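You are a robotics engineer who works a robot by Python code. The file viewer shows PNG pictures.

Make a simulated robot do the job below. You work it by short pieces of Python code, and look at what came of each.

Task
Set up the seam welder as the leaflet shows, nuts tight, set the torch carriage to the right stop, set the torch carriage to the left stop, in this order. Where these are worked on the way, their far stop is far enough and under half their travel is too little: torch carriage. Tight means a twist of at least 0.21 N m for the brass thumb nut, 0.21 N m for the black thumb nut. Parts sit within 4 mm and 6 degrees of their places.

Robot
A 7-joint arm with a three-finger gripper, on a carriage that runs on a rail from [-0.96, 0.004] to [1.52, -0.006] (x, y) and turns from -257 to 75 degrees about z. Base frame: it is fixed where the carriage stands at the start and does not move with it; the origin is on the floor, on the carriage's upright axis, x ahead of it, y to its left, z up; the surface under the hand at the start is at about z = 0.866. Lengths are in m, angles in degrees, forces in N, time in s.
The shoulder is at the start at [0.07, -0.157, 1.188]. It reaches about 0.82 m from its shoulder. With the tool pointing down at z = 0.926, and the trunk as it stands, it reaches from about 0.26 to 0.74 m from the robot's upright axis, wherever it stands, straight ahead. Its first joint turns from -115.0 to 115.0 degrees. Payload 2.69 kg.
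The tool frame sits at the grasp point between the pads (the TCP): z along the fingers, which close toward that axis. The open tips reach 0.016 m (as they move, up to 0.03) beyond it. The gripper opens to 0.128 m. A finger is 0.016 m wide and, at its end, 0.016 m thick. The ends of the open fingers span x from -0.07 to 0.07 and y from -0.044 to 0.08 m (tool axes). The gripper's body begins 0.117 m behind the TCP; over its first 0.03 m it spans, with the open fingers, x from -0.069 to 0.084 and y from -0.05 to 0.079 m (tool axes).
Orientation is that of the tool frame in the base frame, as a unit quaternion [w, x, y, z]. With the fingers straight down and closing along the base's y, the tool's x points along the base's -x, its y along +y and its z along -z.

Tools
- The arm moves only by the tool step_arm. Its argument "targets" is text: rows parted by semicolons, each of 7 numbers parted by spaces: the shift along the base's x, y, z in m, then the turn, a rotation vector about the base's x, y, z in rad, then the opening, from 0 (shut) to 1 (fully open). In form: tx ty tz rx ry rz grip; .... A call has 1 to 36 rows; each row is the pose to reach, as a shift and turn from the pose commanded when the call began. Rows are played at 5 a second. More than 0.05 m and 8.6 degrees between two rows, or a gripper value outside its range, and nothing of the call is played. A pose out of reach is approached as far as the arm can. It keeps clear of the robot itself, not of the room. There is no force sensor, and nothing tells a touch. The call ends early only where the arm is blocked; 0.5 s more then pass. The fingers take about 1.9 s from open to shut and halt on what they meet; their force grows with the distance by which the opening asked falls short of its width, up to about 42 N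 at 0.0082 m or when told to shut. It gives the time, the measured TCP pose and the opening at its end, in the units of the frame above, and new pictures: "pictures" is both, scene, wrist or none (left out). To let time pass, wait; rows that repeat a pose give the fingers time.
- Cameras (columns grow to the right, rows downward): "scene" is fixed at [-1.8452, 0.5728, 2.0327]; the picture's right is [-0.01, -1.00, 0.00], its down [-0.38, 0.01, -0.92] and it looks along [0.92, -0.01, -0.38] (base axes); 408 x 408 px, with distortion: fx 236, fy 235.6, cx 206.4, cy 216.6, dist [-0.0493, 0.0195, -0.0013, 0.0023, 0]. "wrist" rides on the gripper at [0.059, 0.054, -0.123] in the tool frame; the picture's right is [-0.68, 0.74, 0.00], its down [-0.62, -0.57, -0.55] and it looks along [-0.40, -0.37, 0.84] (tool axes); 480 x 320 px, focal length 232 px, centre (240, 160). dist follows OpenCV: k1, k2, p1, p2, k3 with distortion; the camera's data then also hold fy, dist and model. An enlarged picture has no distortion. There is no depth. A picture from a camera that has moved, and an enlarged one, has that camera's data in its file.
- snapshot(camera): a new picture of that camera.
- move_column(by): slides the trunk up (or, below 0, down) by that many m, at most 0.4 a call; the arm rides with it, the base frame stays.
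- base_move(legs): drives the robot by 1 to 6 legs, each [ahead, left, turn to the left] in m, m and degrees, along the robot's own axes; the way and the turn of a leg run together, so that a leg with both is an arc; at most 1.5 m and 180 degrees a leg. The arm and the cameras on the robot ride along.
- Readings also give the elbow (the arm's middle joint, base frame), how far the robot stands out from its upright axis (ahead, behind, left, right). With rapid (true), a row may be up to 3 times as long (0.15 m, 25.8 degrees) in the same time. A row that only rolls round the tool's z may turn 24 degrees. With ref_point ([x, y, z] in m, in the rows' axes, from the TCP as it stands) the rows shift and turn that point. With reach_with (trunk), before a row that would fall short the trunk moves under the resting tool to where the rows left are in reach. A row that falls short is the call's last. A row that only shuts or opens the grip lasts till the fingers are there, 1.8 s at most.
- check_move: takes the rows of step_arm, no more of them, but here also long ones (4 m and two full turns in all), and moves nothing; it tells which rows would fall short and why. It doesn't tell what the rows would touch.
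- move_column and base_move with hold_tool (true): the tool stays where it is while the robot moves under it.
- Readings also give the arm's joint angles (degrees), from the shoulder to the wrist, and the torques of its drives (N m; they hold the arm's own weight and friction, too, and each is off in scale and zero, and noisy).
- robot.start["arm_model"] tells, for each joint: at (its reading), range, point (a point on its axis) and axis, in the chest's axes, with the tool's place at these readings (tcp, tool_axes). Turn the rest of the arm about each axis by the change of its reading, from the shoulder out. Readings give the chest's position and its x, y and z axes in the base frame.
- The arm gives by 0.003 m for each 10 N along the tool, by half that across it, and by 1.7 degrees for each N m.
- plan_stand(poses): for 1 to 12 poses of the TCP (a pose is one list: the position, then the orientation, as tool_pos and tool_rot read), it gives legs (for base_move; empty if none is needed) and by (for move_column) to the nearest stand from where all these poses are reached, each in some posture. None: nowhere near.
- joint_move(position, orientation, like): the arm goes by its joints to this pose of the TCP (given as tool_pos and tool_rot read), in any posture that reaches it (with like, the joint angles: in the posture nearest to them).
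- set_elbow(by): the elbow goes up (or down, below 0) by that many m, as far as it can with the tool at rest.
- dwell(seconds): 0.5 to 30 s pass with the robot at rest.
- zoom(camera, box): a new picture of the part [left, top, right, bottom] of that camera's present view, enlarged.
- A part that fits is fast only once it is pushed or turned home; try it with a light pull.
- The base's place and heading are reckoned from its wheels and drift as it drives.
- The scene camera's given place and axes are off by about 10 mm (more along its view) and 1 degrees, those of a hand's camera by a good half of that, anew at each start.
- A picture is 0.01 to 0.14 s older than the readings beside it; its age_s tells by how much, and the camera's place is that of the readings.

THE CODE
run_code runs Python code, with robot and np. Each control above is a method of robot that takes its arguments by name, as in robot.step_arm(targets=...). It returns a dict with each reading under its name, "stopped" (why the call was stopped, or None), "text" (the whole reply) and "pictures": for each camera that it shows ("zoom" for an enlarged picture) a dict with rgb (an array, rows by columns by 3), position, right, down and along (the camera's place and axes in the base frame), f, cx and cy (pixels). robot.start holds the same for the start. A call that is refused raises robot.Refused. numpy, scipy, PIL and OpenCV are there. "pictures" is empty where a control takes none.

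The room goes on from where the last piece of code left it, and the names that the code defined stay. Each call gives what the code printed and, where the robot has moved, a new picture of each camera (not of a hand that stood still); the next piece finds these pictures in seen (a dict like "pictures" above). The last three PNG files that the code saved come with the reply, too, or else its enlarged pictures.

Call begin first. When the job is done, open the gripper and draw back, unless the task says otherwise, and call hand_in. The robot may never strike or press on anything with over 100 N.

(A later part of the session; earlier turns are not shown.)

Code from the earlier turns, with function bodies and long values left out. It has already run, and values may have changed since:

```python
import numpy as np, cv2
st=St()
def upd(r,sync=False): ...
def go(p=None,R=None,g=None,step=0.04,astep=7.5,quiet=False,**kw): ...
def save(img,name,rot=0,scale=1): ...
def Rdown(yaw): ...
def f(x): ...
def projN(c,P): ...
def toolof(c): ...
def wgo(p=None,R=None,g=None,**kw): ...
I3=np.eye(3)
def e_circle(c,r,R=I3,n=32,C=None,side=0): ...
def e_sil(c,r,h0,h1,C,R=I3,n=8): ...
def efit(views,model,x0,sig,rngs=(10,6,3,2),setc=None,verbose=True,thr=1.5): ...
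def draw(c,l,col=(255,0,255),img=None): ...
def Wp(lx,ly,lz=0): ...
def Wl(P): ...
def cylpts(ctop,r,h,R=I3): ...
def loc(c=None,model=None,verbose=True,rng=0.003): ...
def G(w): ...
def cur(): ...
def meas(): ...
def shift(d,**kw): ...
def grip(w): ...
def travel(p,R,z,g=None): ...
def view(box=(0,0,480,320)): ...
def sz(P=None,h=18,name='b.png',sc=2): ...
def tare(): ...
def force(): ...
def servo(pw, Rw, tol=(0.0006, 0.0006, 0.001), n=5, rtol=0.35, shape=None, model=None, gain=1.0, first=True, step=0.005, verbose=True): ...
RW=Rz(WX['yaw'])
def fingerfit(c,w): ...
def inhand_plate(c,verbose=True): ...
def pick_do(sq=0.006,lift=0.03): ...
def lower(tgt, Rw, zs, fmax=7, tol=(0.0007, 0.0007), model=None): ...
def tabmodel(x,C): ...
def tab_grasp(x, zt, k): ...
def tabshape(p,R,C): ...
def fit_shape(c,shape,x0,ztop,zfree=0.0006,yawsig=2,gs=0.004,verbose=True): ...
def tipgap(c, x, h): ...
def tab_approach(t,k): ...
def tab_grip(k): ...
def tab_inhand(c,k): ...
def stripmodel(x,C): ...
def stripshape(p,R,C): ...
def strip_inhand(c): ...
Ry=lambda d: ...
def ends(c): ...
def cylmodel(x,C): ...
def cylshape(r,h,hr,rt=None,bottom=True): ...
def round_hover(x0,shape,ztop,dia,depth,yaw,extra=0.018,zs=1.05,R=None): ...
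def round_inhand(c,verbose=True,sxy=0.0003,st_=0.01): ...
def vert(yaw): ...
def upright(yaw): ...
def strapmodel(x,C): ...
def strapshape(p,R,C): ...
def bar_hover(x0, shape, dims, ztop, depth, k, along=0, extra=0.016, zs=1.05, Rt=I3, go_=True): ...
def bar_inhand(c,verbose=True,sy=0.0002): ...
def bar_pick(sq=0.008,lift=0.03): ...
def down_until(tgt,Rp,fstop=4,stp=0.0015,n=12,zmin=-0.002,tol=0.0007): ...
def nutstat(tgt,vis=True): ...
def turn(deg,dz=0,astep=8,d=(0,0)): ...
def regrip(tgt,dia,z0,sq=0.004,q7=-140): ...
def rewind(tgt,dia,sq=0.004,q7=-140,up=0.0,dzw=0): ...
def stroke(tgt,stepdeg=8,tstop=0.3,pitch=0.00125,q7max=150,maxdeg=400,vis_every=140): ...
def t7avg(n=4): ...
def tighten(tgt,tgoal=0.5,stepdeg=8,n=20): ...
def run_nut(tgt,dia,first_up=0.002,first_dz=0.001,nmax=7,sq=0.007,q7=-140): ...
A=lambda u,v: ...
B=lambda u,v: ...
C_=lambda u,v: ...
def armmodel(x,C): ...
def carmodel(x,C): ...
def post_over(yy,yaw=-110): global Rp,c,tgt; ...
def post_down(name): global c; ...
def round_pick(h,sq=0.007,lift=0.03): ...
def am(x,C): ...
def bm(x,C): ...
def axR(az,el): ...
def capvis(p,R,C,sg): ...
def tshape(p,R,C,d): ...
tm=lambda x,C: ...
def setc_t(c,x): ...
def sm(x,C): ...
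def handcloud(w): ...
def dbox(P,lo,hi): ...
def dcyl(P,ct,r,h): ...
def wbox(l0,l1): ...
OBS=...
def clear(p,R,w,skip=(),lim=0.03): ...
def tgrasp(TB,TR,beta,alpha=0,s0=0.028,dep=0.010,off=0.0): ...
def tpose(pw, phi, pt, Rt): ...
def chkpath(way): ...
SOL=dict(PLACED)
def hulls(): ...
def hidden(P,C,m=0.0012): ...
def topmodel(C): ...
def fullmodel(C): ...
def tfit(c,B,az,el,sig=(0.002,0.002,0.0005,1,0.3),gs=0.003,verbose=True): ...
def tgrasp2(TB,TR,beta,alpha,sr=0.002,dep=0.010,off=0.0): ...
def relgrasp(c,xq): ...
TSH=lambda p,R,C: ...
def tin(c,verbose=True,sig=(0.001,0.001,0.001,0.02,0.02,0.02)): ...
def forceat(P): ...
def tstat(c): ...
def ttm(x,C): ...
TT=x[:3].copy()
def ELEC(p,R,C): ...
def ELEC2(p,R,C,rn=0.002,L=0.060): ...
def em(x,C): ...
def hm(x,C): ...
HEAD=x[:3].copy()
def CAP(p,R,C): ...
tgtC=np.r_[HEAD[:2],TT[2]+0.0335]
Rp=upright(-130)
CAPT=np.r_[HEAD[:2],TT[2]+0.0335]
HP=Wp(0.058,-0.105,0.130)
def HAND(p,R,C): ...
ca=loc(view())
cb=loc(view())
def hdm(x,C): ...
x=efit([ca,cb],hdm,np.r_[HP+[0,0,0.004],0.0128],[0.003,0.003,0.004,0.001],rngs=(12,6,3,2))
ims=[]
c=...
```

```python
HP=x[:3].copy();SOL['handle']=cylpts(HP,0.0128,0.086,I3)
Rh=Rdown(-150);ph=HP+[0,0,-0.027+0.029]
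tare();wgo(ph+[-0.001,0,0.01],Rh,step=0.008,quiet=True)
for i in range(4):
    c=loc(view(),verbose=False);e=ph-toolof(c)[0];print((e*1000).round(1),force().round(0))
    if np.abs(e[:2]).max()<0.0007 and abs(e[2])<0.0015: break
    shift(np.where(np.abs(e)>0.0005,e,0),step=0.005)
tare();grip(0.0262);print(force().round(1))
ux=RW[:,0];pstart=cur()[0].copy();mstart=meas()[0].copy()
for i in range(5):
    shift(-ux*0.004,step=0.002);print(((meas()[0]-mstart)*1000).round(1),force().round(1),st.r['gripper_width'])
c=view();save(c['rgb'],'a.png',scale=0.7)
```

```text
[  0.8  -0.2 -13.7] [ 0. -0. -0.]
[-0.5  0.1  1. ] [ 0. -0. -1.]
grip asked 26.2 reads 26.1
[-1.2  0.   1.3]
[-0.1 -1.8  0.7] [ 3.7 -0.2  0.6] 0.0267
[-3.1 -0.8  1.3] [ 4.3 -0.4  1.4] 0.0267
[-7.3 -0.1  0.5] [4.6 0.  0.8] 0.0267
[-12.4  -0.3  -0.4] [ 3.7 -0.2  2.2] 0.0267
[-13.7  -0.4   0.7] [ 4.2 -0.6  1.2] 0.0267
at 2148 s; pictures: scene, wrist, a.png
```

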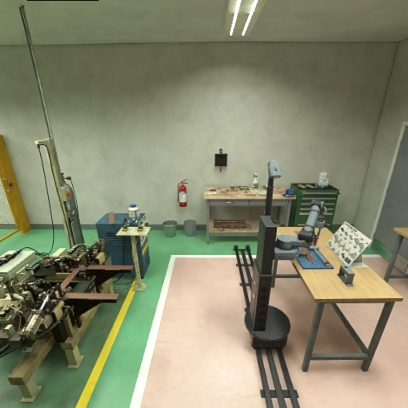

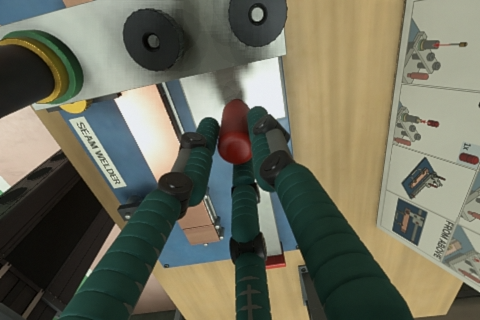

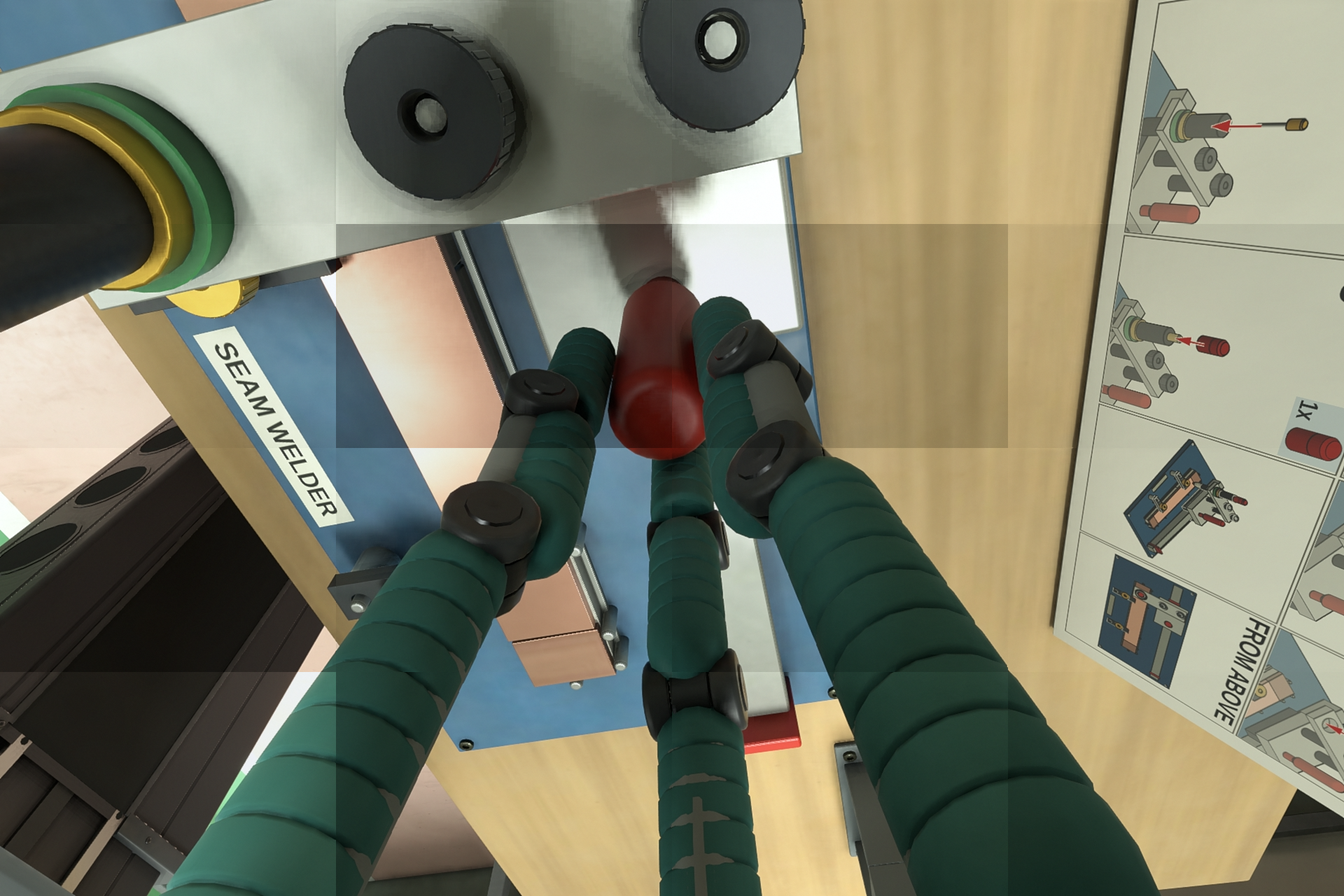

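```python
def slide(d,step=0.004):
    tare();shift(ux*d,step=step);F=force();lag=(meas()[0]-cur()[0])
    print('x %.1f'%((meas()[0]-mstart)@ux*1000),'lag',(lag*1000).round(1),'dF',F.round(1),'w',st.r['gripper_width']);return F,lag
while (cur()[0]-pstart)@ux>-0.235:
    F,lag=slide(-0.015)
    if abs(F[0])>6 or lag[0]>0.010: break
c=view();save(c['rgb'],'a.png',scale=0.7)
```

```text
x -31.6 lag [ 2.  -0.7  1.9] dF [ 0.5  2.1 -0.6] w 0.0267
x -46.7 lag [ 1.9 -0.   1.7] dF [-0.1 -2.1  1.6] w 0.0268
x -59.8 lag [ 3.8 -0.3  2.2] dF [0.3 0.1 1.8] w 0.0268
x -75.7 lag [2.9 0.7 2.1] dF [-0.7  0.1  0.4] w 0.0268
x -89.7 lag [3.9 0.2 2.3] dF [ 0.2 -0.1 -2.6] w 0.0268
x -105.5 lag [ 3.1 -1.4  2.2] dF [-0.3  0.2  1.7] w 0.0268
x -120.3 lag [3.3 0.4 1.1] dF [ 0.2 -1.   2.2] w 0.0268
x -136.1 lag [2.5 0.7 2.1] dF [0.1 1.3 1.8] w 0.0268
x -150.2 lag [3.4 0.1 2.7] dF [ 0.1  2.  -0.4] w 0.0268
x -165.2 lag [3.4 0.1 1.7] dF [-0.5  0.  -1.1] w 0.0268
x -180.5 lag [ 3.1 -0.1  0.9] dF [ 0.4  0.3 -0.3] w 0.0268
x -196.2 lag [2.4 0.4 1.9] dF [-0.3 -0.8  1.3] w 0.0268
x -210.8 lag [2.8 0.1 1.7] dF [ 0.1 -0.7  0.5] w 0.0268
x -226.8 lag [1.8 1.  2.8] dF [-1.   2.3  1.3] w 0.0268
x -239.6 lag [ 4.  -1.1  2. ] dF [ 0.5 -0.3  3.3] w 0.0268
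at 2166 s; pictures: scene, wrist, a.png
```

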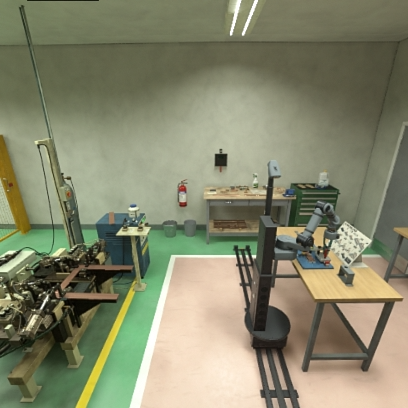

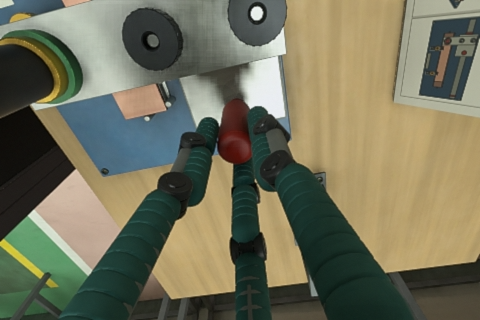

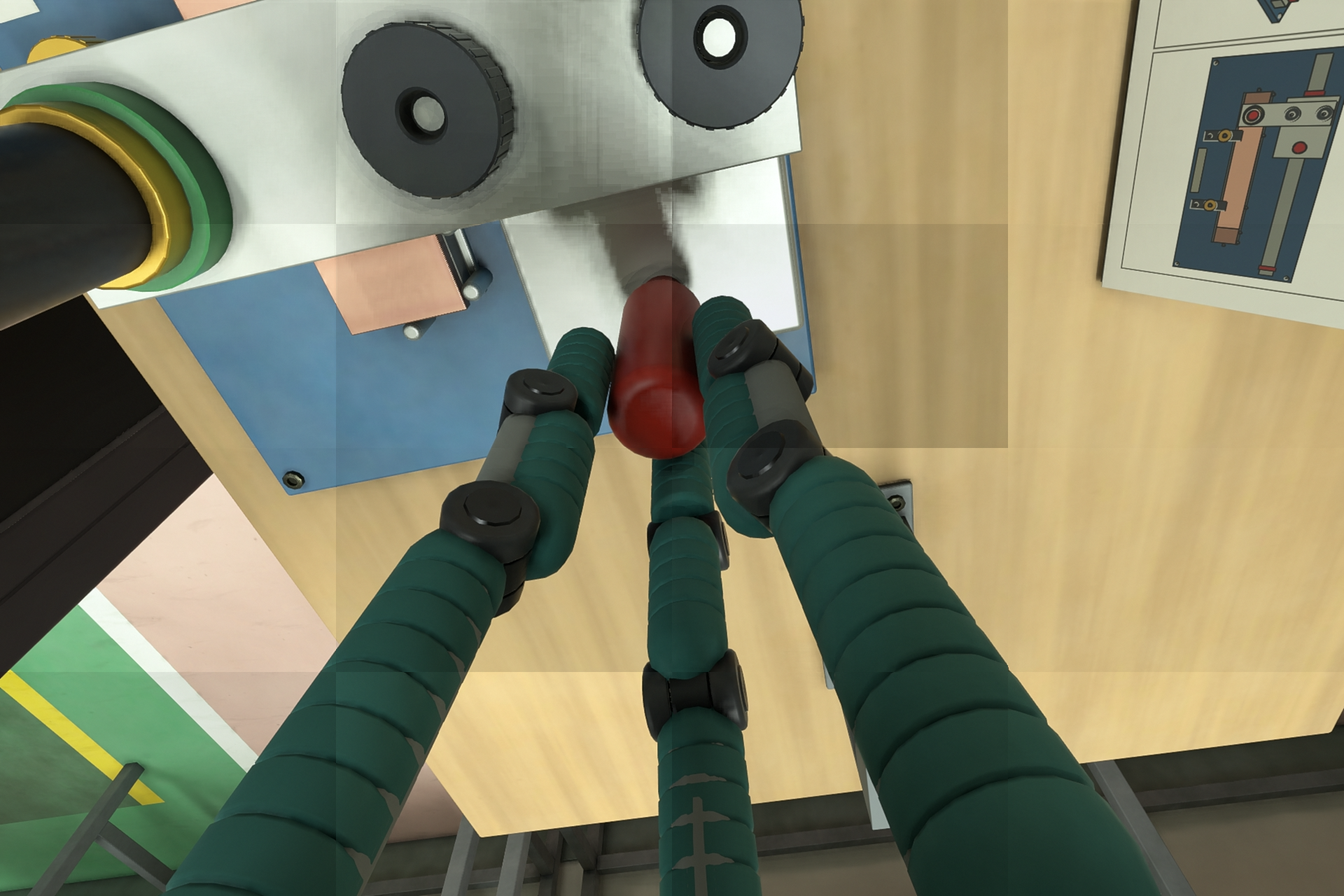

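```python
tare()
for i in range(25):
    shift(-ux*0.002,step=0.002);F=force()
    print('x %.1f cmd %.1f'%((meas()[0]-mstart)@ux*1000,(cur()[0]-pstart)@ux*1000),F.round(1),st.r['gripper_width'])
    if F[0]>9: break
c=view();save(c['rgb'],'a.png',scale=0.7)
sz(Wp(-0.21,-0.104,0.06),14,'s.png',2)
```

```text
x -243.1 cmd -247.0 [ 0.3  0.3 -2. ] 0.0268
x -244.3 cmd -249.0 [ 1.4  0.3 -2.8] 0.0268
x -246.5 cmd -251.0 [ 0.7 -0.9 -2.5] 0.0268
x -248.3 cmd -253.0 [ 0.8 -1.1 -4.4] 0.0268
x -250.2 cmd -255.0 [ 0.4  0.2 -5.7] 0.0268
x -252.1 cmd -257.0 [ 0.1 -1.2 -4.7] 0.0268
x -255.4 cmd -259.0 [ 0.8  0.4 -5.1] 0.0268
x -255.7 cmd -261.0 [ 0.5  0.4 -5. ] 0.0268
x -259.0 cmd -263.0 [ 0.3 -1.1 -4.8] 0.0268
x -260.5 cmd -265.0 [ 3.   0.8 -1.7] 0.0268
x -260.6 cmd -267.0 [ 3.9 -0.9 -2.9] 0.0268
x -261.0 cmd -269.0 [ 7.9  0.9 -1.6] 0.027
x -261.5 cmd -271.0 [10.3 -0.6 -3.5] 0.0277
at 2173 s; pictures: scene, wrist, a.png, s.png
```

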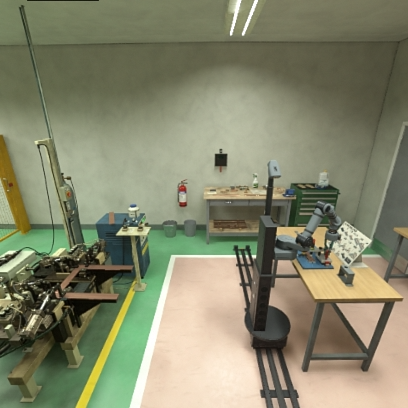

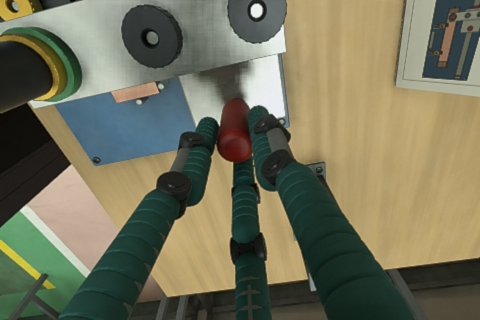

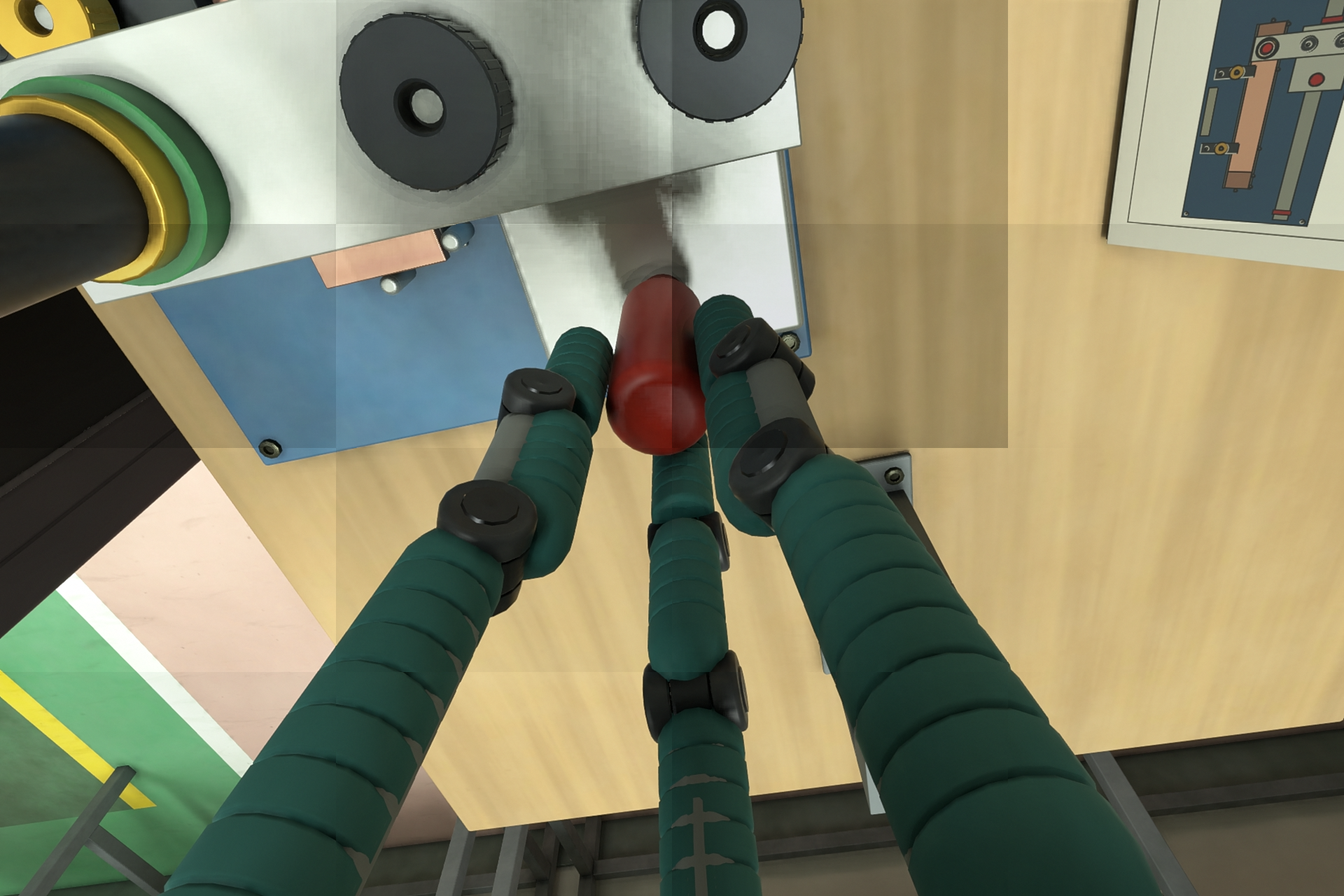

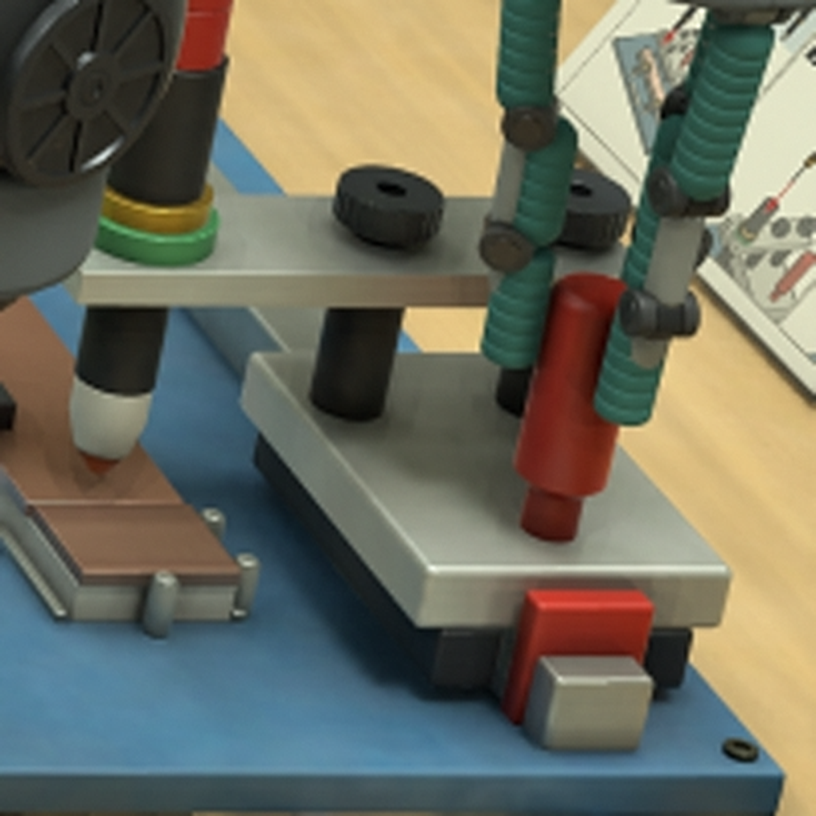

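```python
shift(ux*0.0085,step=0.002);grip(0.040);upd(robot.dwell(seconds=3))
sz(Wp(-0.21,-0.104,0.06),14,'s.png',2)
tare();grip(0.0262);print(force().round(1))
slide(0.008,step=0.002);slide(0.008,step=0.003)
while (cur()[0]-pstart)@ux<-0.025:
    F,lag=slide(0.015)
    if abs(F[0])>6 or lag[0]<-0.010: break
c=view();save(c['rgb'],'a.png',scale=0.7)
```

```text
grip asked 40.0 reads 39.6
grip asked 26.2 reads 26.9
[2.2 1.9 0.8]
x -254.9 lag [-1.8  0.   1.3] dF [-6.6 -2.1 -0.1] w 0.0273
x -247.2 lag [-2.1 -0.6  1.9] dF [ 0.5  0.4 -0.6] w 0.0273
x -232.1 lag [-2.  -0.6  0.9] dF [-0.1 -2.2 -0.9] w 0.0273
x -216.3 lag [-1.2 -0.8  1.5] dF [-0.2  1.9 -0.7] w 0.0273
x -201.3 lag [-1.2 -1.   0.2] dF [ 0.2 -1.1 -1.7] w 0.0273
x -186.2 lag [-1.1  0.2  2.1] dF [-0.7  0.2  2.4] w 0.0273
x -172.0 lag [-1.9 -1.2  1.2] dF [ 0.6 -0.2 -0.2] w 0.0273
x -156.3 lag [-1.2  0.9  0.4] dF [-0.6  1.8 -0.8] w 0.0273
x -141.0 lag [-0.9 -0.6  1. ] dF [ 1.  -1.9 -0.9] w 0.0273
x -127.0 lag [-1.9  0.1  1.3] dF [-0.6  0.9  0.3] w 0.0273
x -112.4 lag [-2.3 -0.5  1.2] dF [-0.4 -0.7 -2.6] w 0.0273
x -96.5 lag [-1.4 -1.4  1. ] dF [-0.4 -0.1  0.9] w 0.0273
x -79.8 lag [ 0.3 -0.9  2. ] dF [ 0.4  0.3 -2.2] w 0.0273
x -66.6 lag [-1.5 -1.   1.9] dF [ 0.5 -1.4  0.7] w 0.0273
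x -51.5 lag [-1.4 -0.4  0.9] dF [-0.7  1.6  1.2] w 0.0273
x -37.0 lag [-1.9 -0.8  0.8] dF [ 0.3 -0.3 -0.6] w 0.0273
x -21.9 lag [-1.8 -0.9  0.7] dF [ 0.5  1.8 -1.5] w 0.0273
at 2199 s; pictures: scene, wrist, s.png, a.png
```

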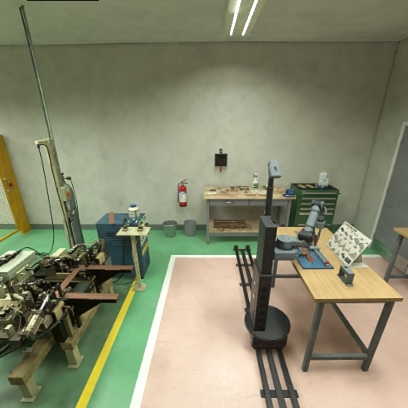

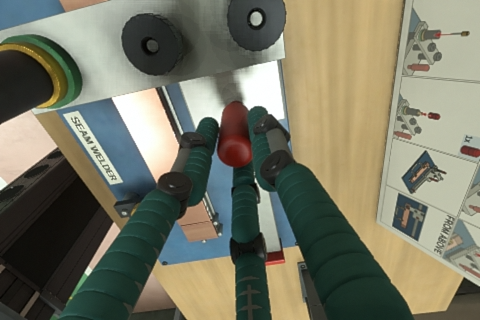

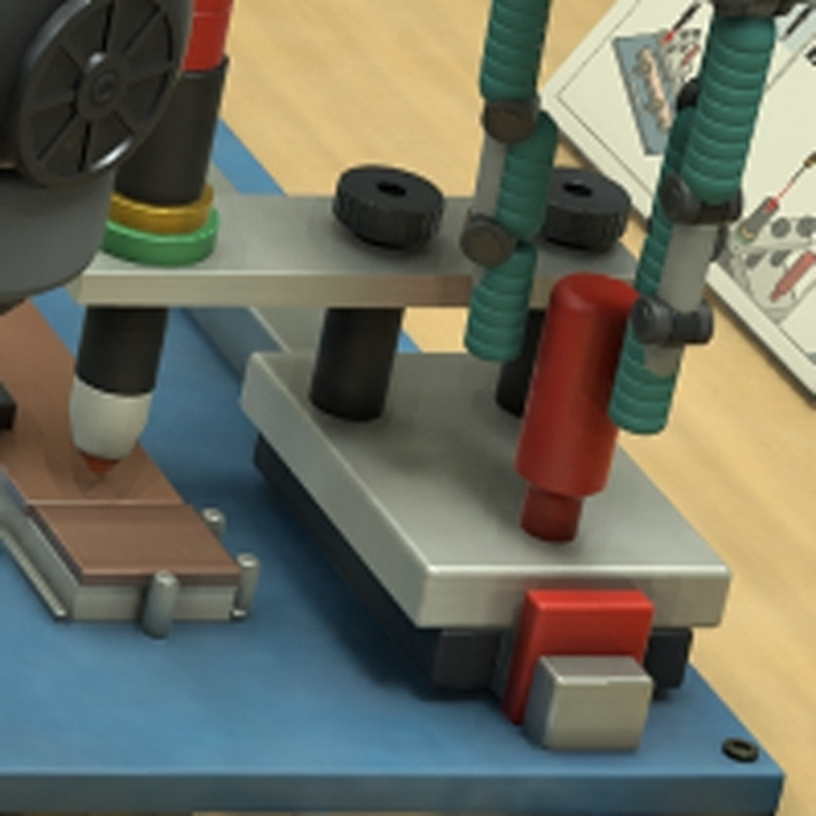

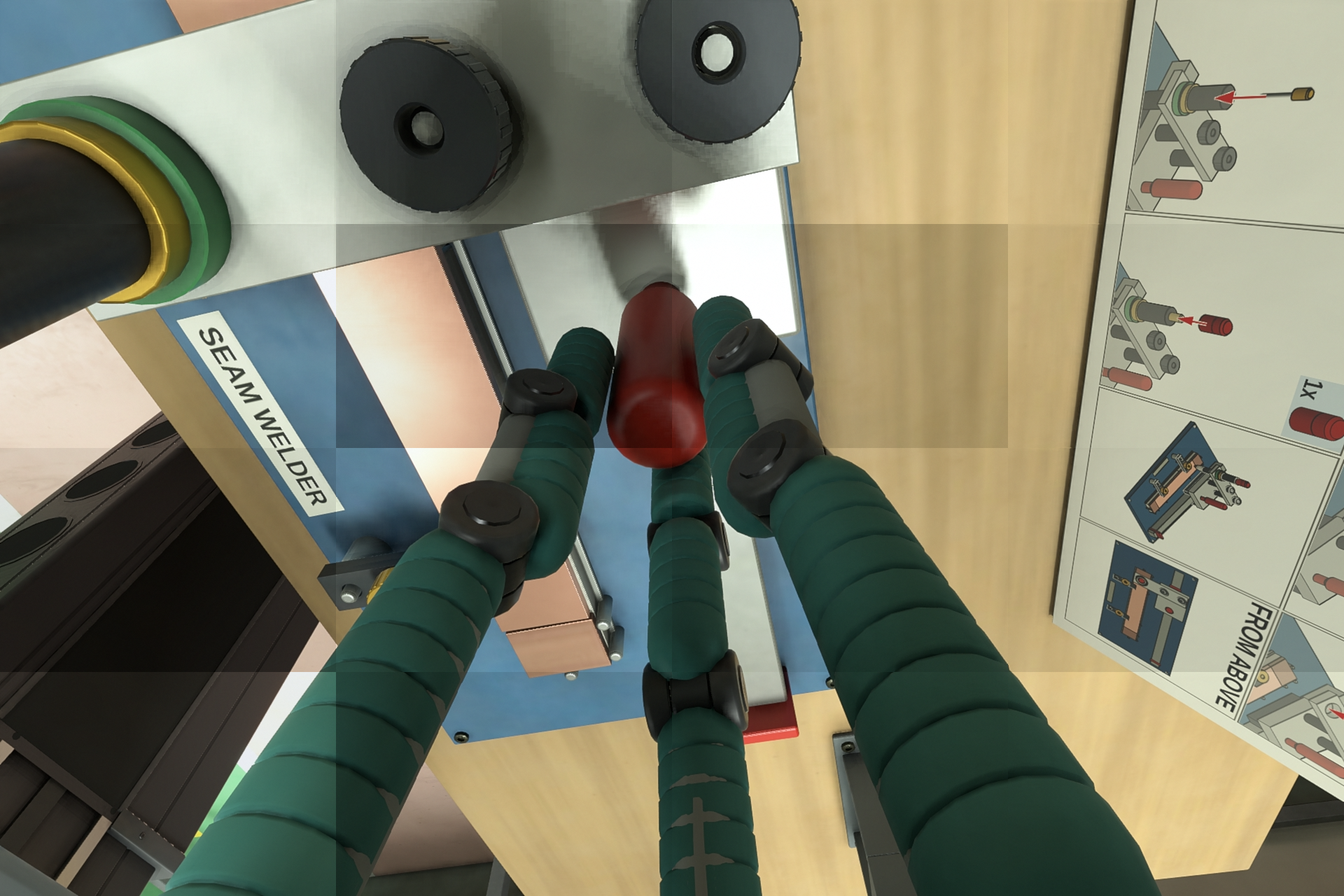

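```python
tare()
for i in range(25):
    shift(ux*0.002,step=0.002);F=force()
    print('x %.1f cmd %.1f'%((meas()[0]-mstart)@ux*1000,(cur()[0]-pstart)@ux*1000),F.round(1),st.r['gripper_width'])
    if F[0]<-8: break
shift(-ux*0.004,step=0.002);grip(0.042)
c=loc(view());print('tool - handle',((toolof(c)[0]-HP)*1000).round(1))
shift([0,0,0.06],step=0.01)
c=loc(view());save(draw(c,fullmodel(c['position'])),'a.png',scale=0.7)
```

```text
x -20.1 cmd -19.5 [-0.8 -1.7 -0.1] 0.0271
x -18.1 cmd -17.5 [-0.8 -0.5  0.3] 0.0271
x -16.2 cmd -15.5 [-0.4 -1.8 -0.1] 0.0271
x -15.0 cmd -13.5 [-0.3 -0.4  0.5] 0.0271
x -12.5 cmd -11.5 [-0.5 -2.   0.3] 0.0271
x -11.1 cmd -9.5 [-0.3 -1.8  0.3] 0.0271
x -7.9 cmd -7.5 [-0.2 -0.1 -0.1] 0.0271
x -5.3 cmd -5.5 [-0.3  0.  -0.8] 0.0271
x -4.6 cmd -3.5 [-0.5 -0.5  1.5] 0.0267
x -0.6 cmd -1.5 [-0.7 -1.6  0.1] 0.0272
x 1.5 cmd 0.5 [-0.3 -0.  -1.3] 0.0272
x 3.3 cmd 2.5 [-1.4 -0.9 -0.6] 0.0272
x 3.7 cmd 4.5 [-4.8 -0.9 -0.4] 0.0275
x 3.5 cmd 6.5 [-6.7 -1.  -0.4] 0.0275
x 3.7 cmd 8.5 [-8.2 -1.2  0.1] 0.028
grip asked 42.0 reads 41.5
loc (377, 334) 0.34 p [ 192.  -459.5 1000.1] v-m [0.6 0.4 0.3] [0.01 0.02 0.1 ] v-c [1.2 0.9 1.9] [-0.18 -0.15  0.12] sd [0.06 0.08 0.19]
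tool - handle [5.5 0.9 0.2]
loc (451, 393) 0.25 p [ 191.2 -460.1 1062.1] v-m [-0.6  0.1 -0.7] [0.06 0.05 0.13] v-c [0.4 0.3 3.8] [-0.13 -0.12  0.16] sd [0.09 0.12 0.25]
at 2211 s; pictures: scene, wrist, a.png
```

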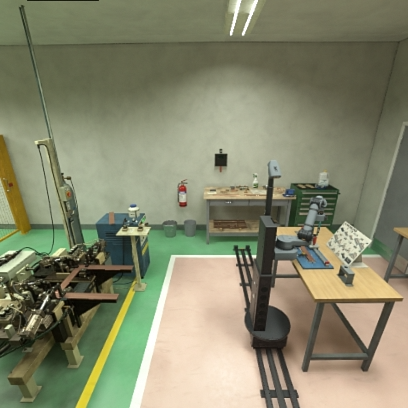

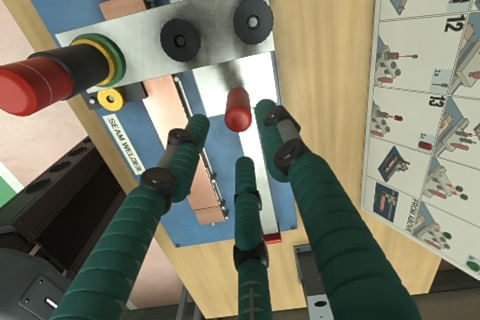

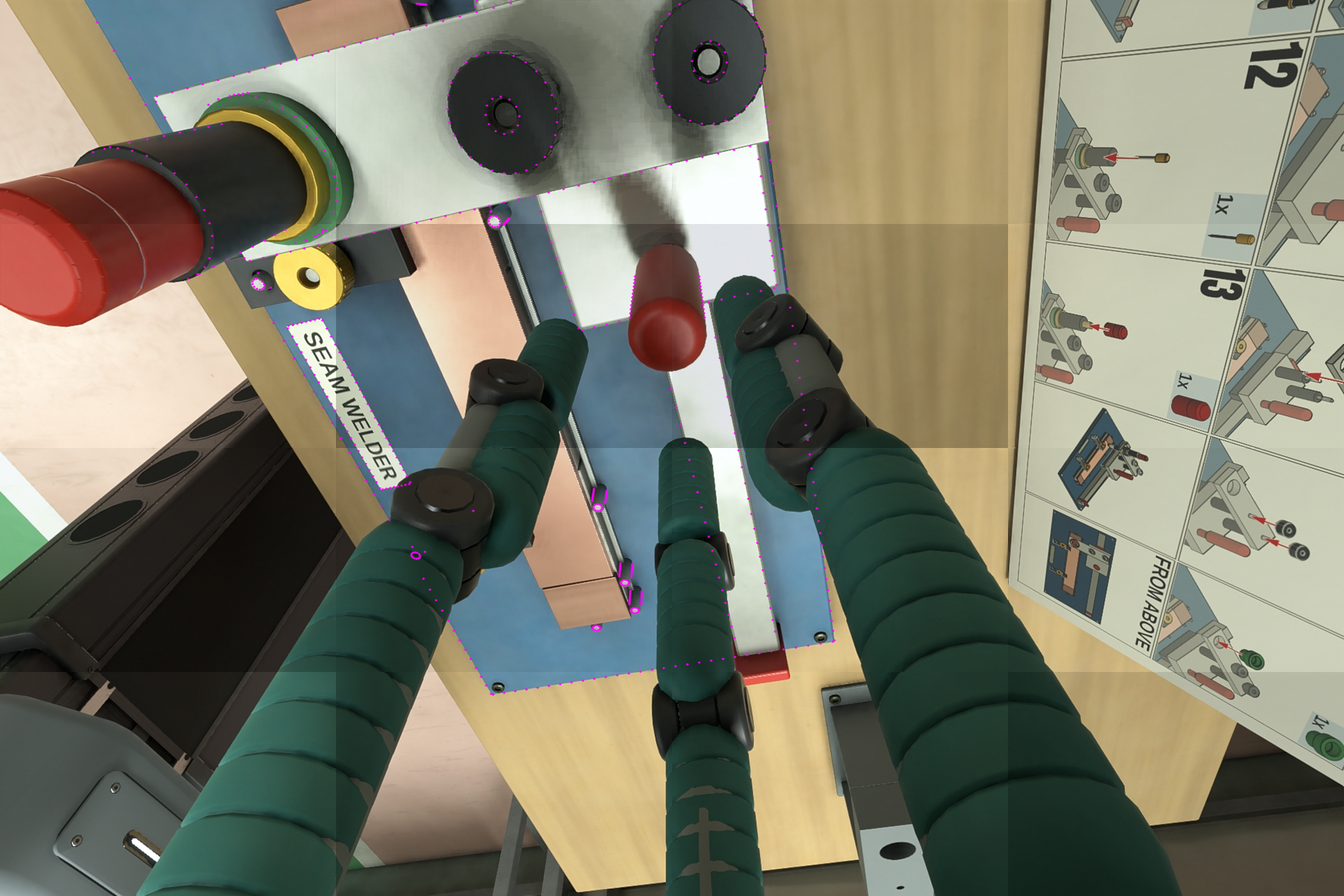

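```python
shift([0,0,0.12],step=0.02)
go(g=1.0,quiet=True)
travel(np.array([0.31,-0.42,1.17]),Rdown(-140),1.18,1.0)
c=loc(view());u=projN(c,np.array([Wp(0.13,-0.06,0.08)]))[0].astype(int)
save(c['rgb'][max(0,u[1]-400):u[1]+400,u[0]-500:u[0]+450],'a.png')
travel(np.array([0.11,-0.36,1.20]),Rdown(-47),1.20,1.0)
c=loc(view());img=c['rgb'].copy()
save(img[0:760,300:1700],'b.png',rot=2)
print(st.r['chest position'])
```

```text
t 2216.2 pos [0.3108, -0.4192, 1.1693] err [ 0.0007  0.0008 -0.0007] [-0.2 -0.2  0. ] w 0.1275 q [-22.6, -37.1, 34.3, 50.8, -38.9, 116.1, 70.7] stop None
loc (714, 623) 0.31 p [ 310.2 -418.6 1169.7] v-m [-0.5  0.4  0.4] [ 0.07 -0.06  0.  ] v-c [ 0.2  1.4 -0.3] [-0.21 -0.28  0.14] sd [0.2  0.24 0.29]
t 2219.9 pos [0.1106, -0.3602, 1.2032] err [0.0006 0.0002 0.0032] [ 0.2 -0.2  0.4] w 0.1275 q [4.2, -62.7, 1.2, 92.4, -32.6, 104.4, -17.9] stop None
loc (542, 510) 0.23 p [ 111.6 -360.  1203.1] v-m [ 0.7 -0.1 -0.1] [0.07 0.03 0.12] v-c [ 1.6 -0.   3.1] [0.22 0.09 0.09] sd [0.33 0.38 0.21]
[-0.1114, 0.0011, 1.1764]
at 2220 s; pictures: scene, wrist, a.png, b.png
```

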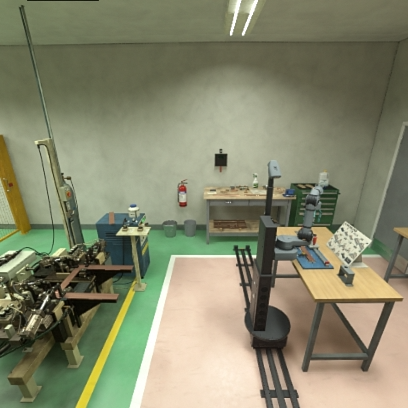

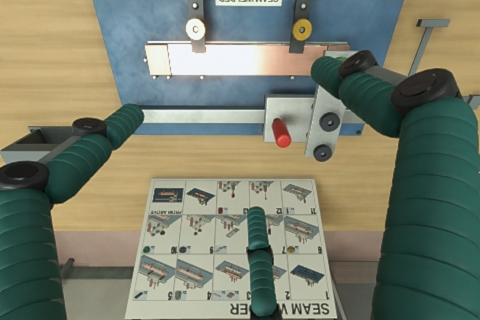

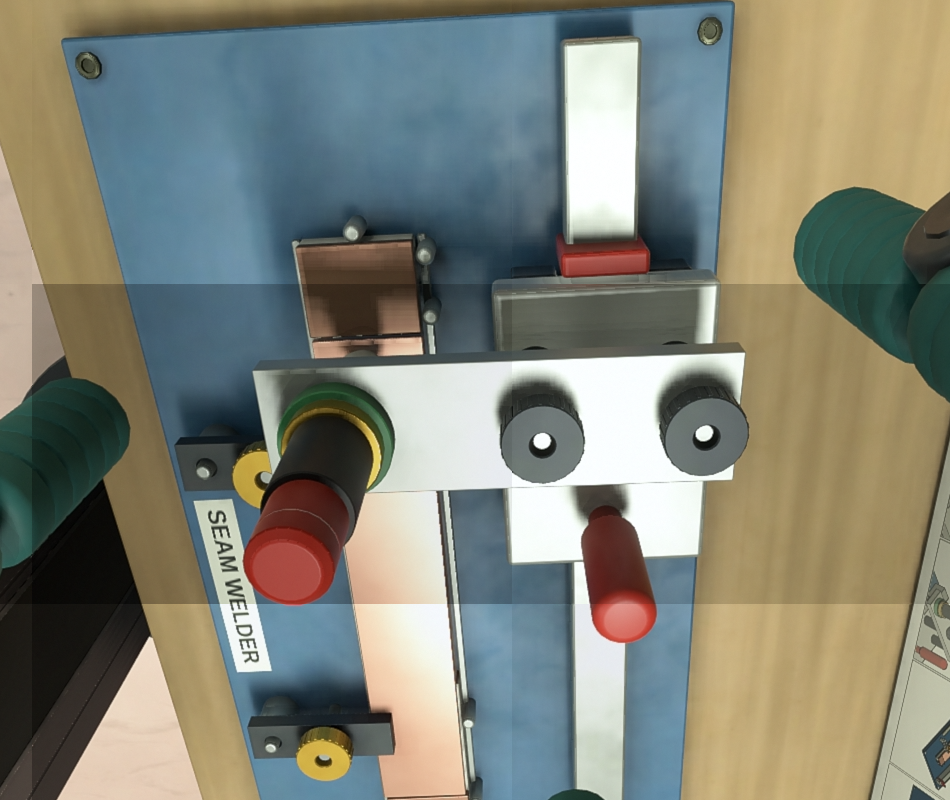

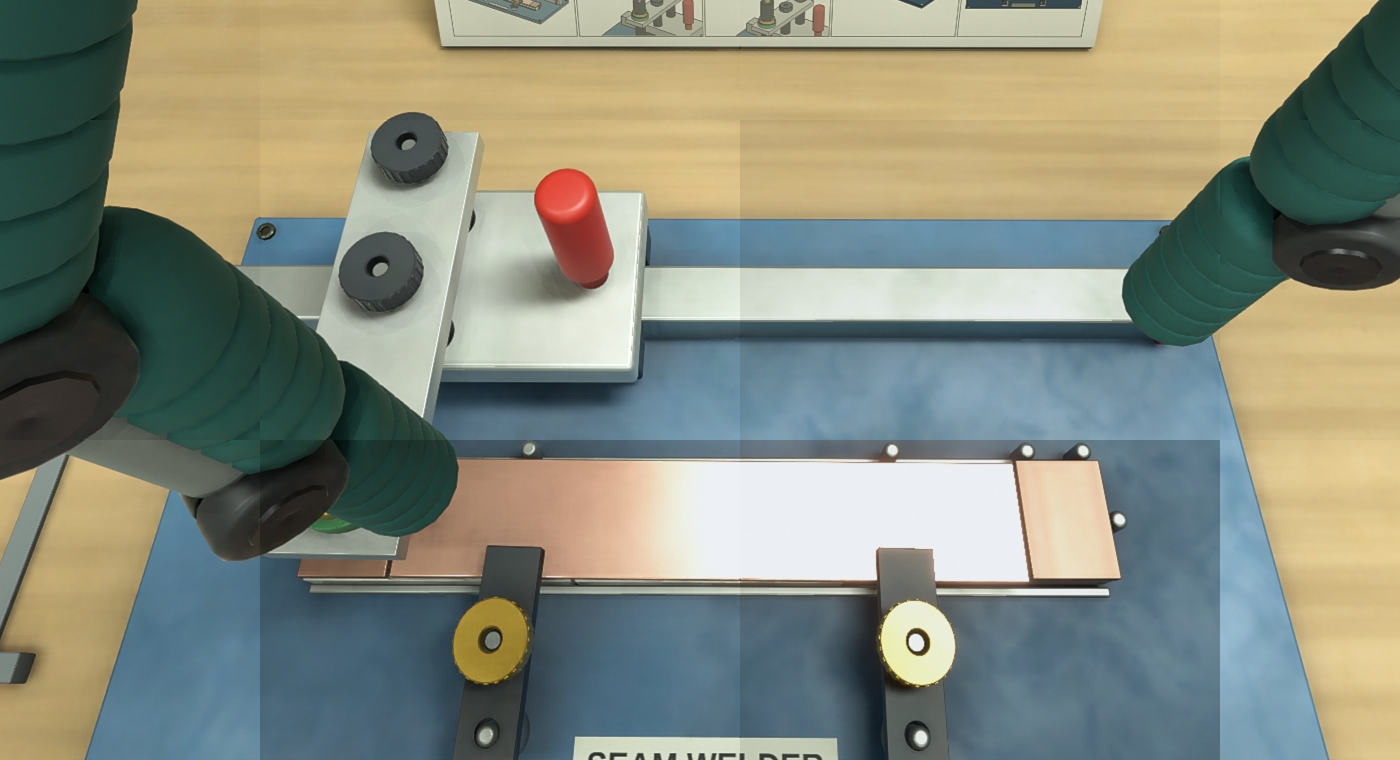

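```python
travel(np.array([0.0,-0.38,1.22]),Rdown(-10),1.22,1.0)
upd(robot.dwell(seconds=2))
c=view();save(c['rgb'],'a.png',scale=0.7)
```

```text
t 2222.1 pos [0.0031, -0.3794, 1.2224] err [0.003  0.0012 0.0024] [ 0.1 -0.4  0. ] w 0.1275 q [19.1, -63.0, -5.7, 95.1, -35.2, 110.1, -71.9] stop None
at 2225 s; pictures: scene, wrist, a.png
```

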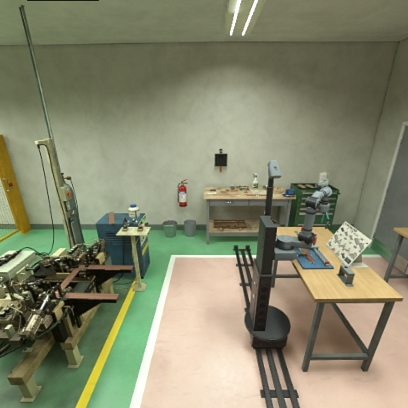

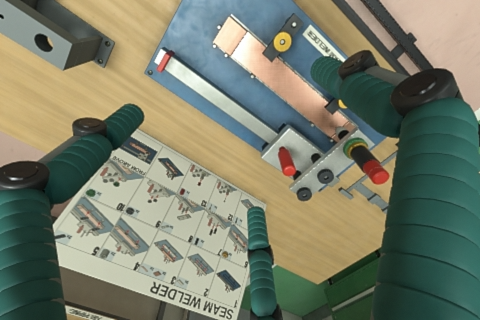

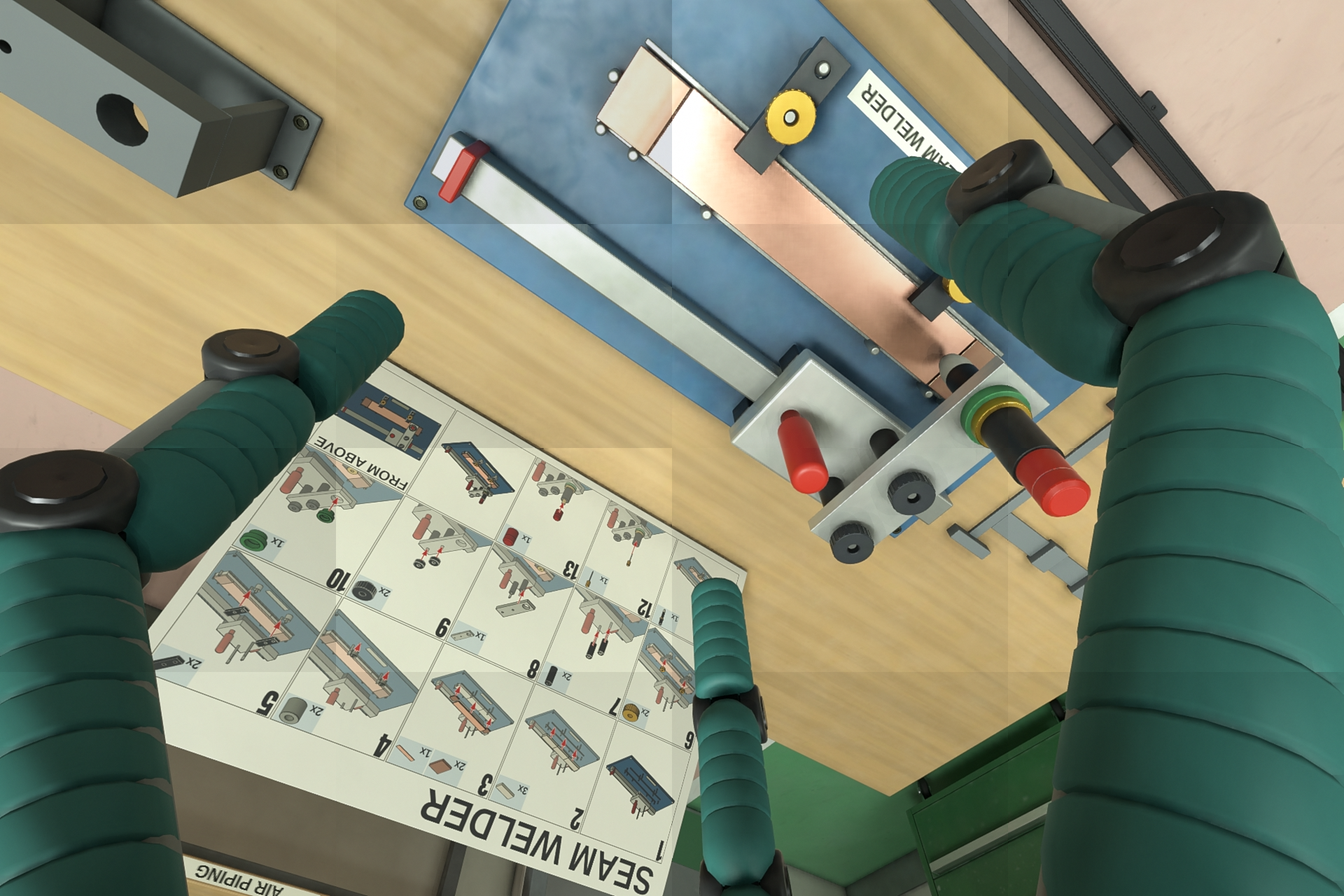

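Request:
hand_in()

```text
Handed in.
```

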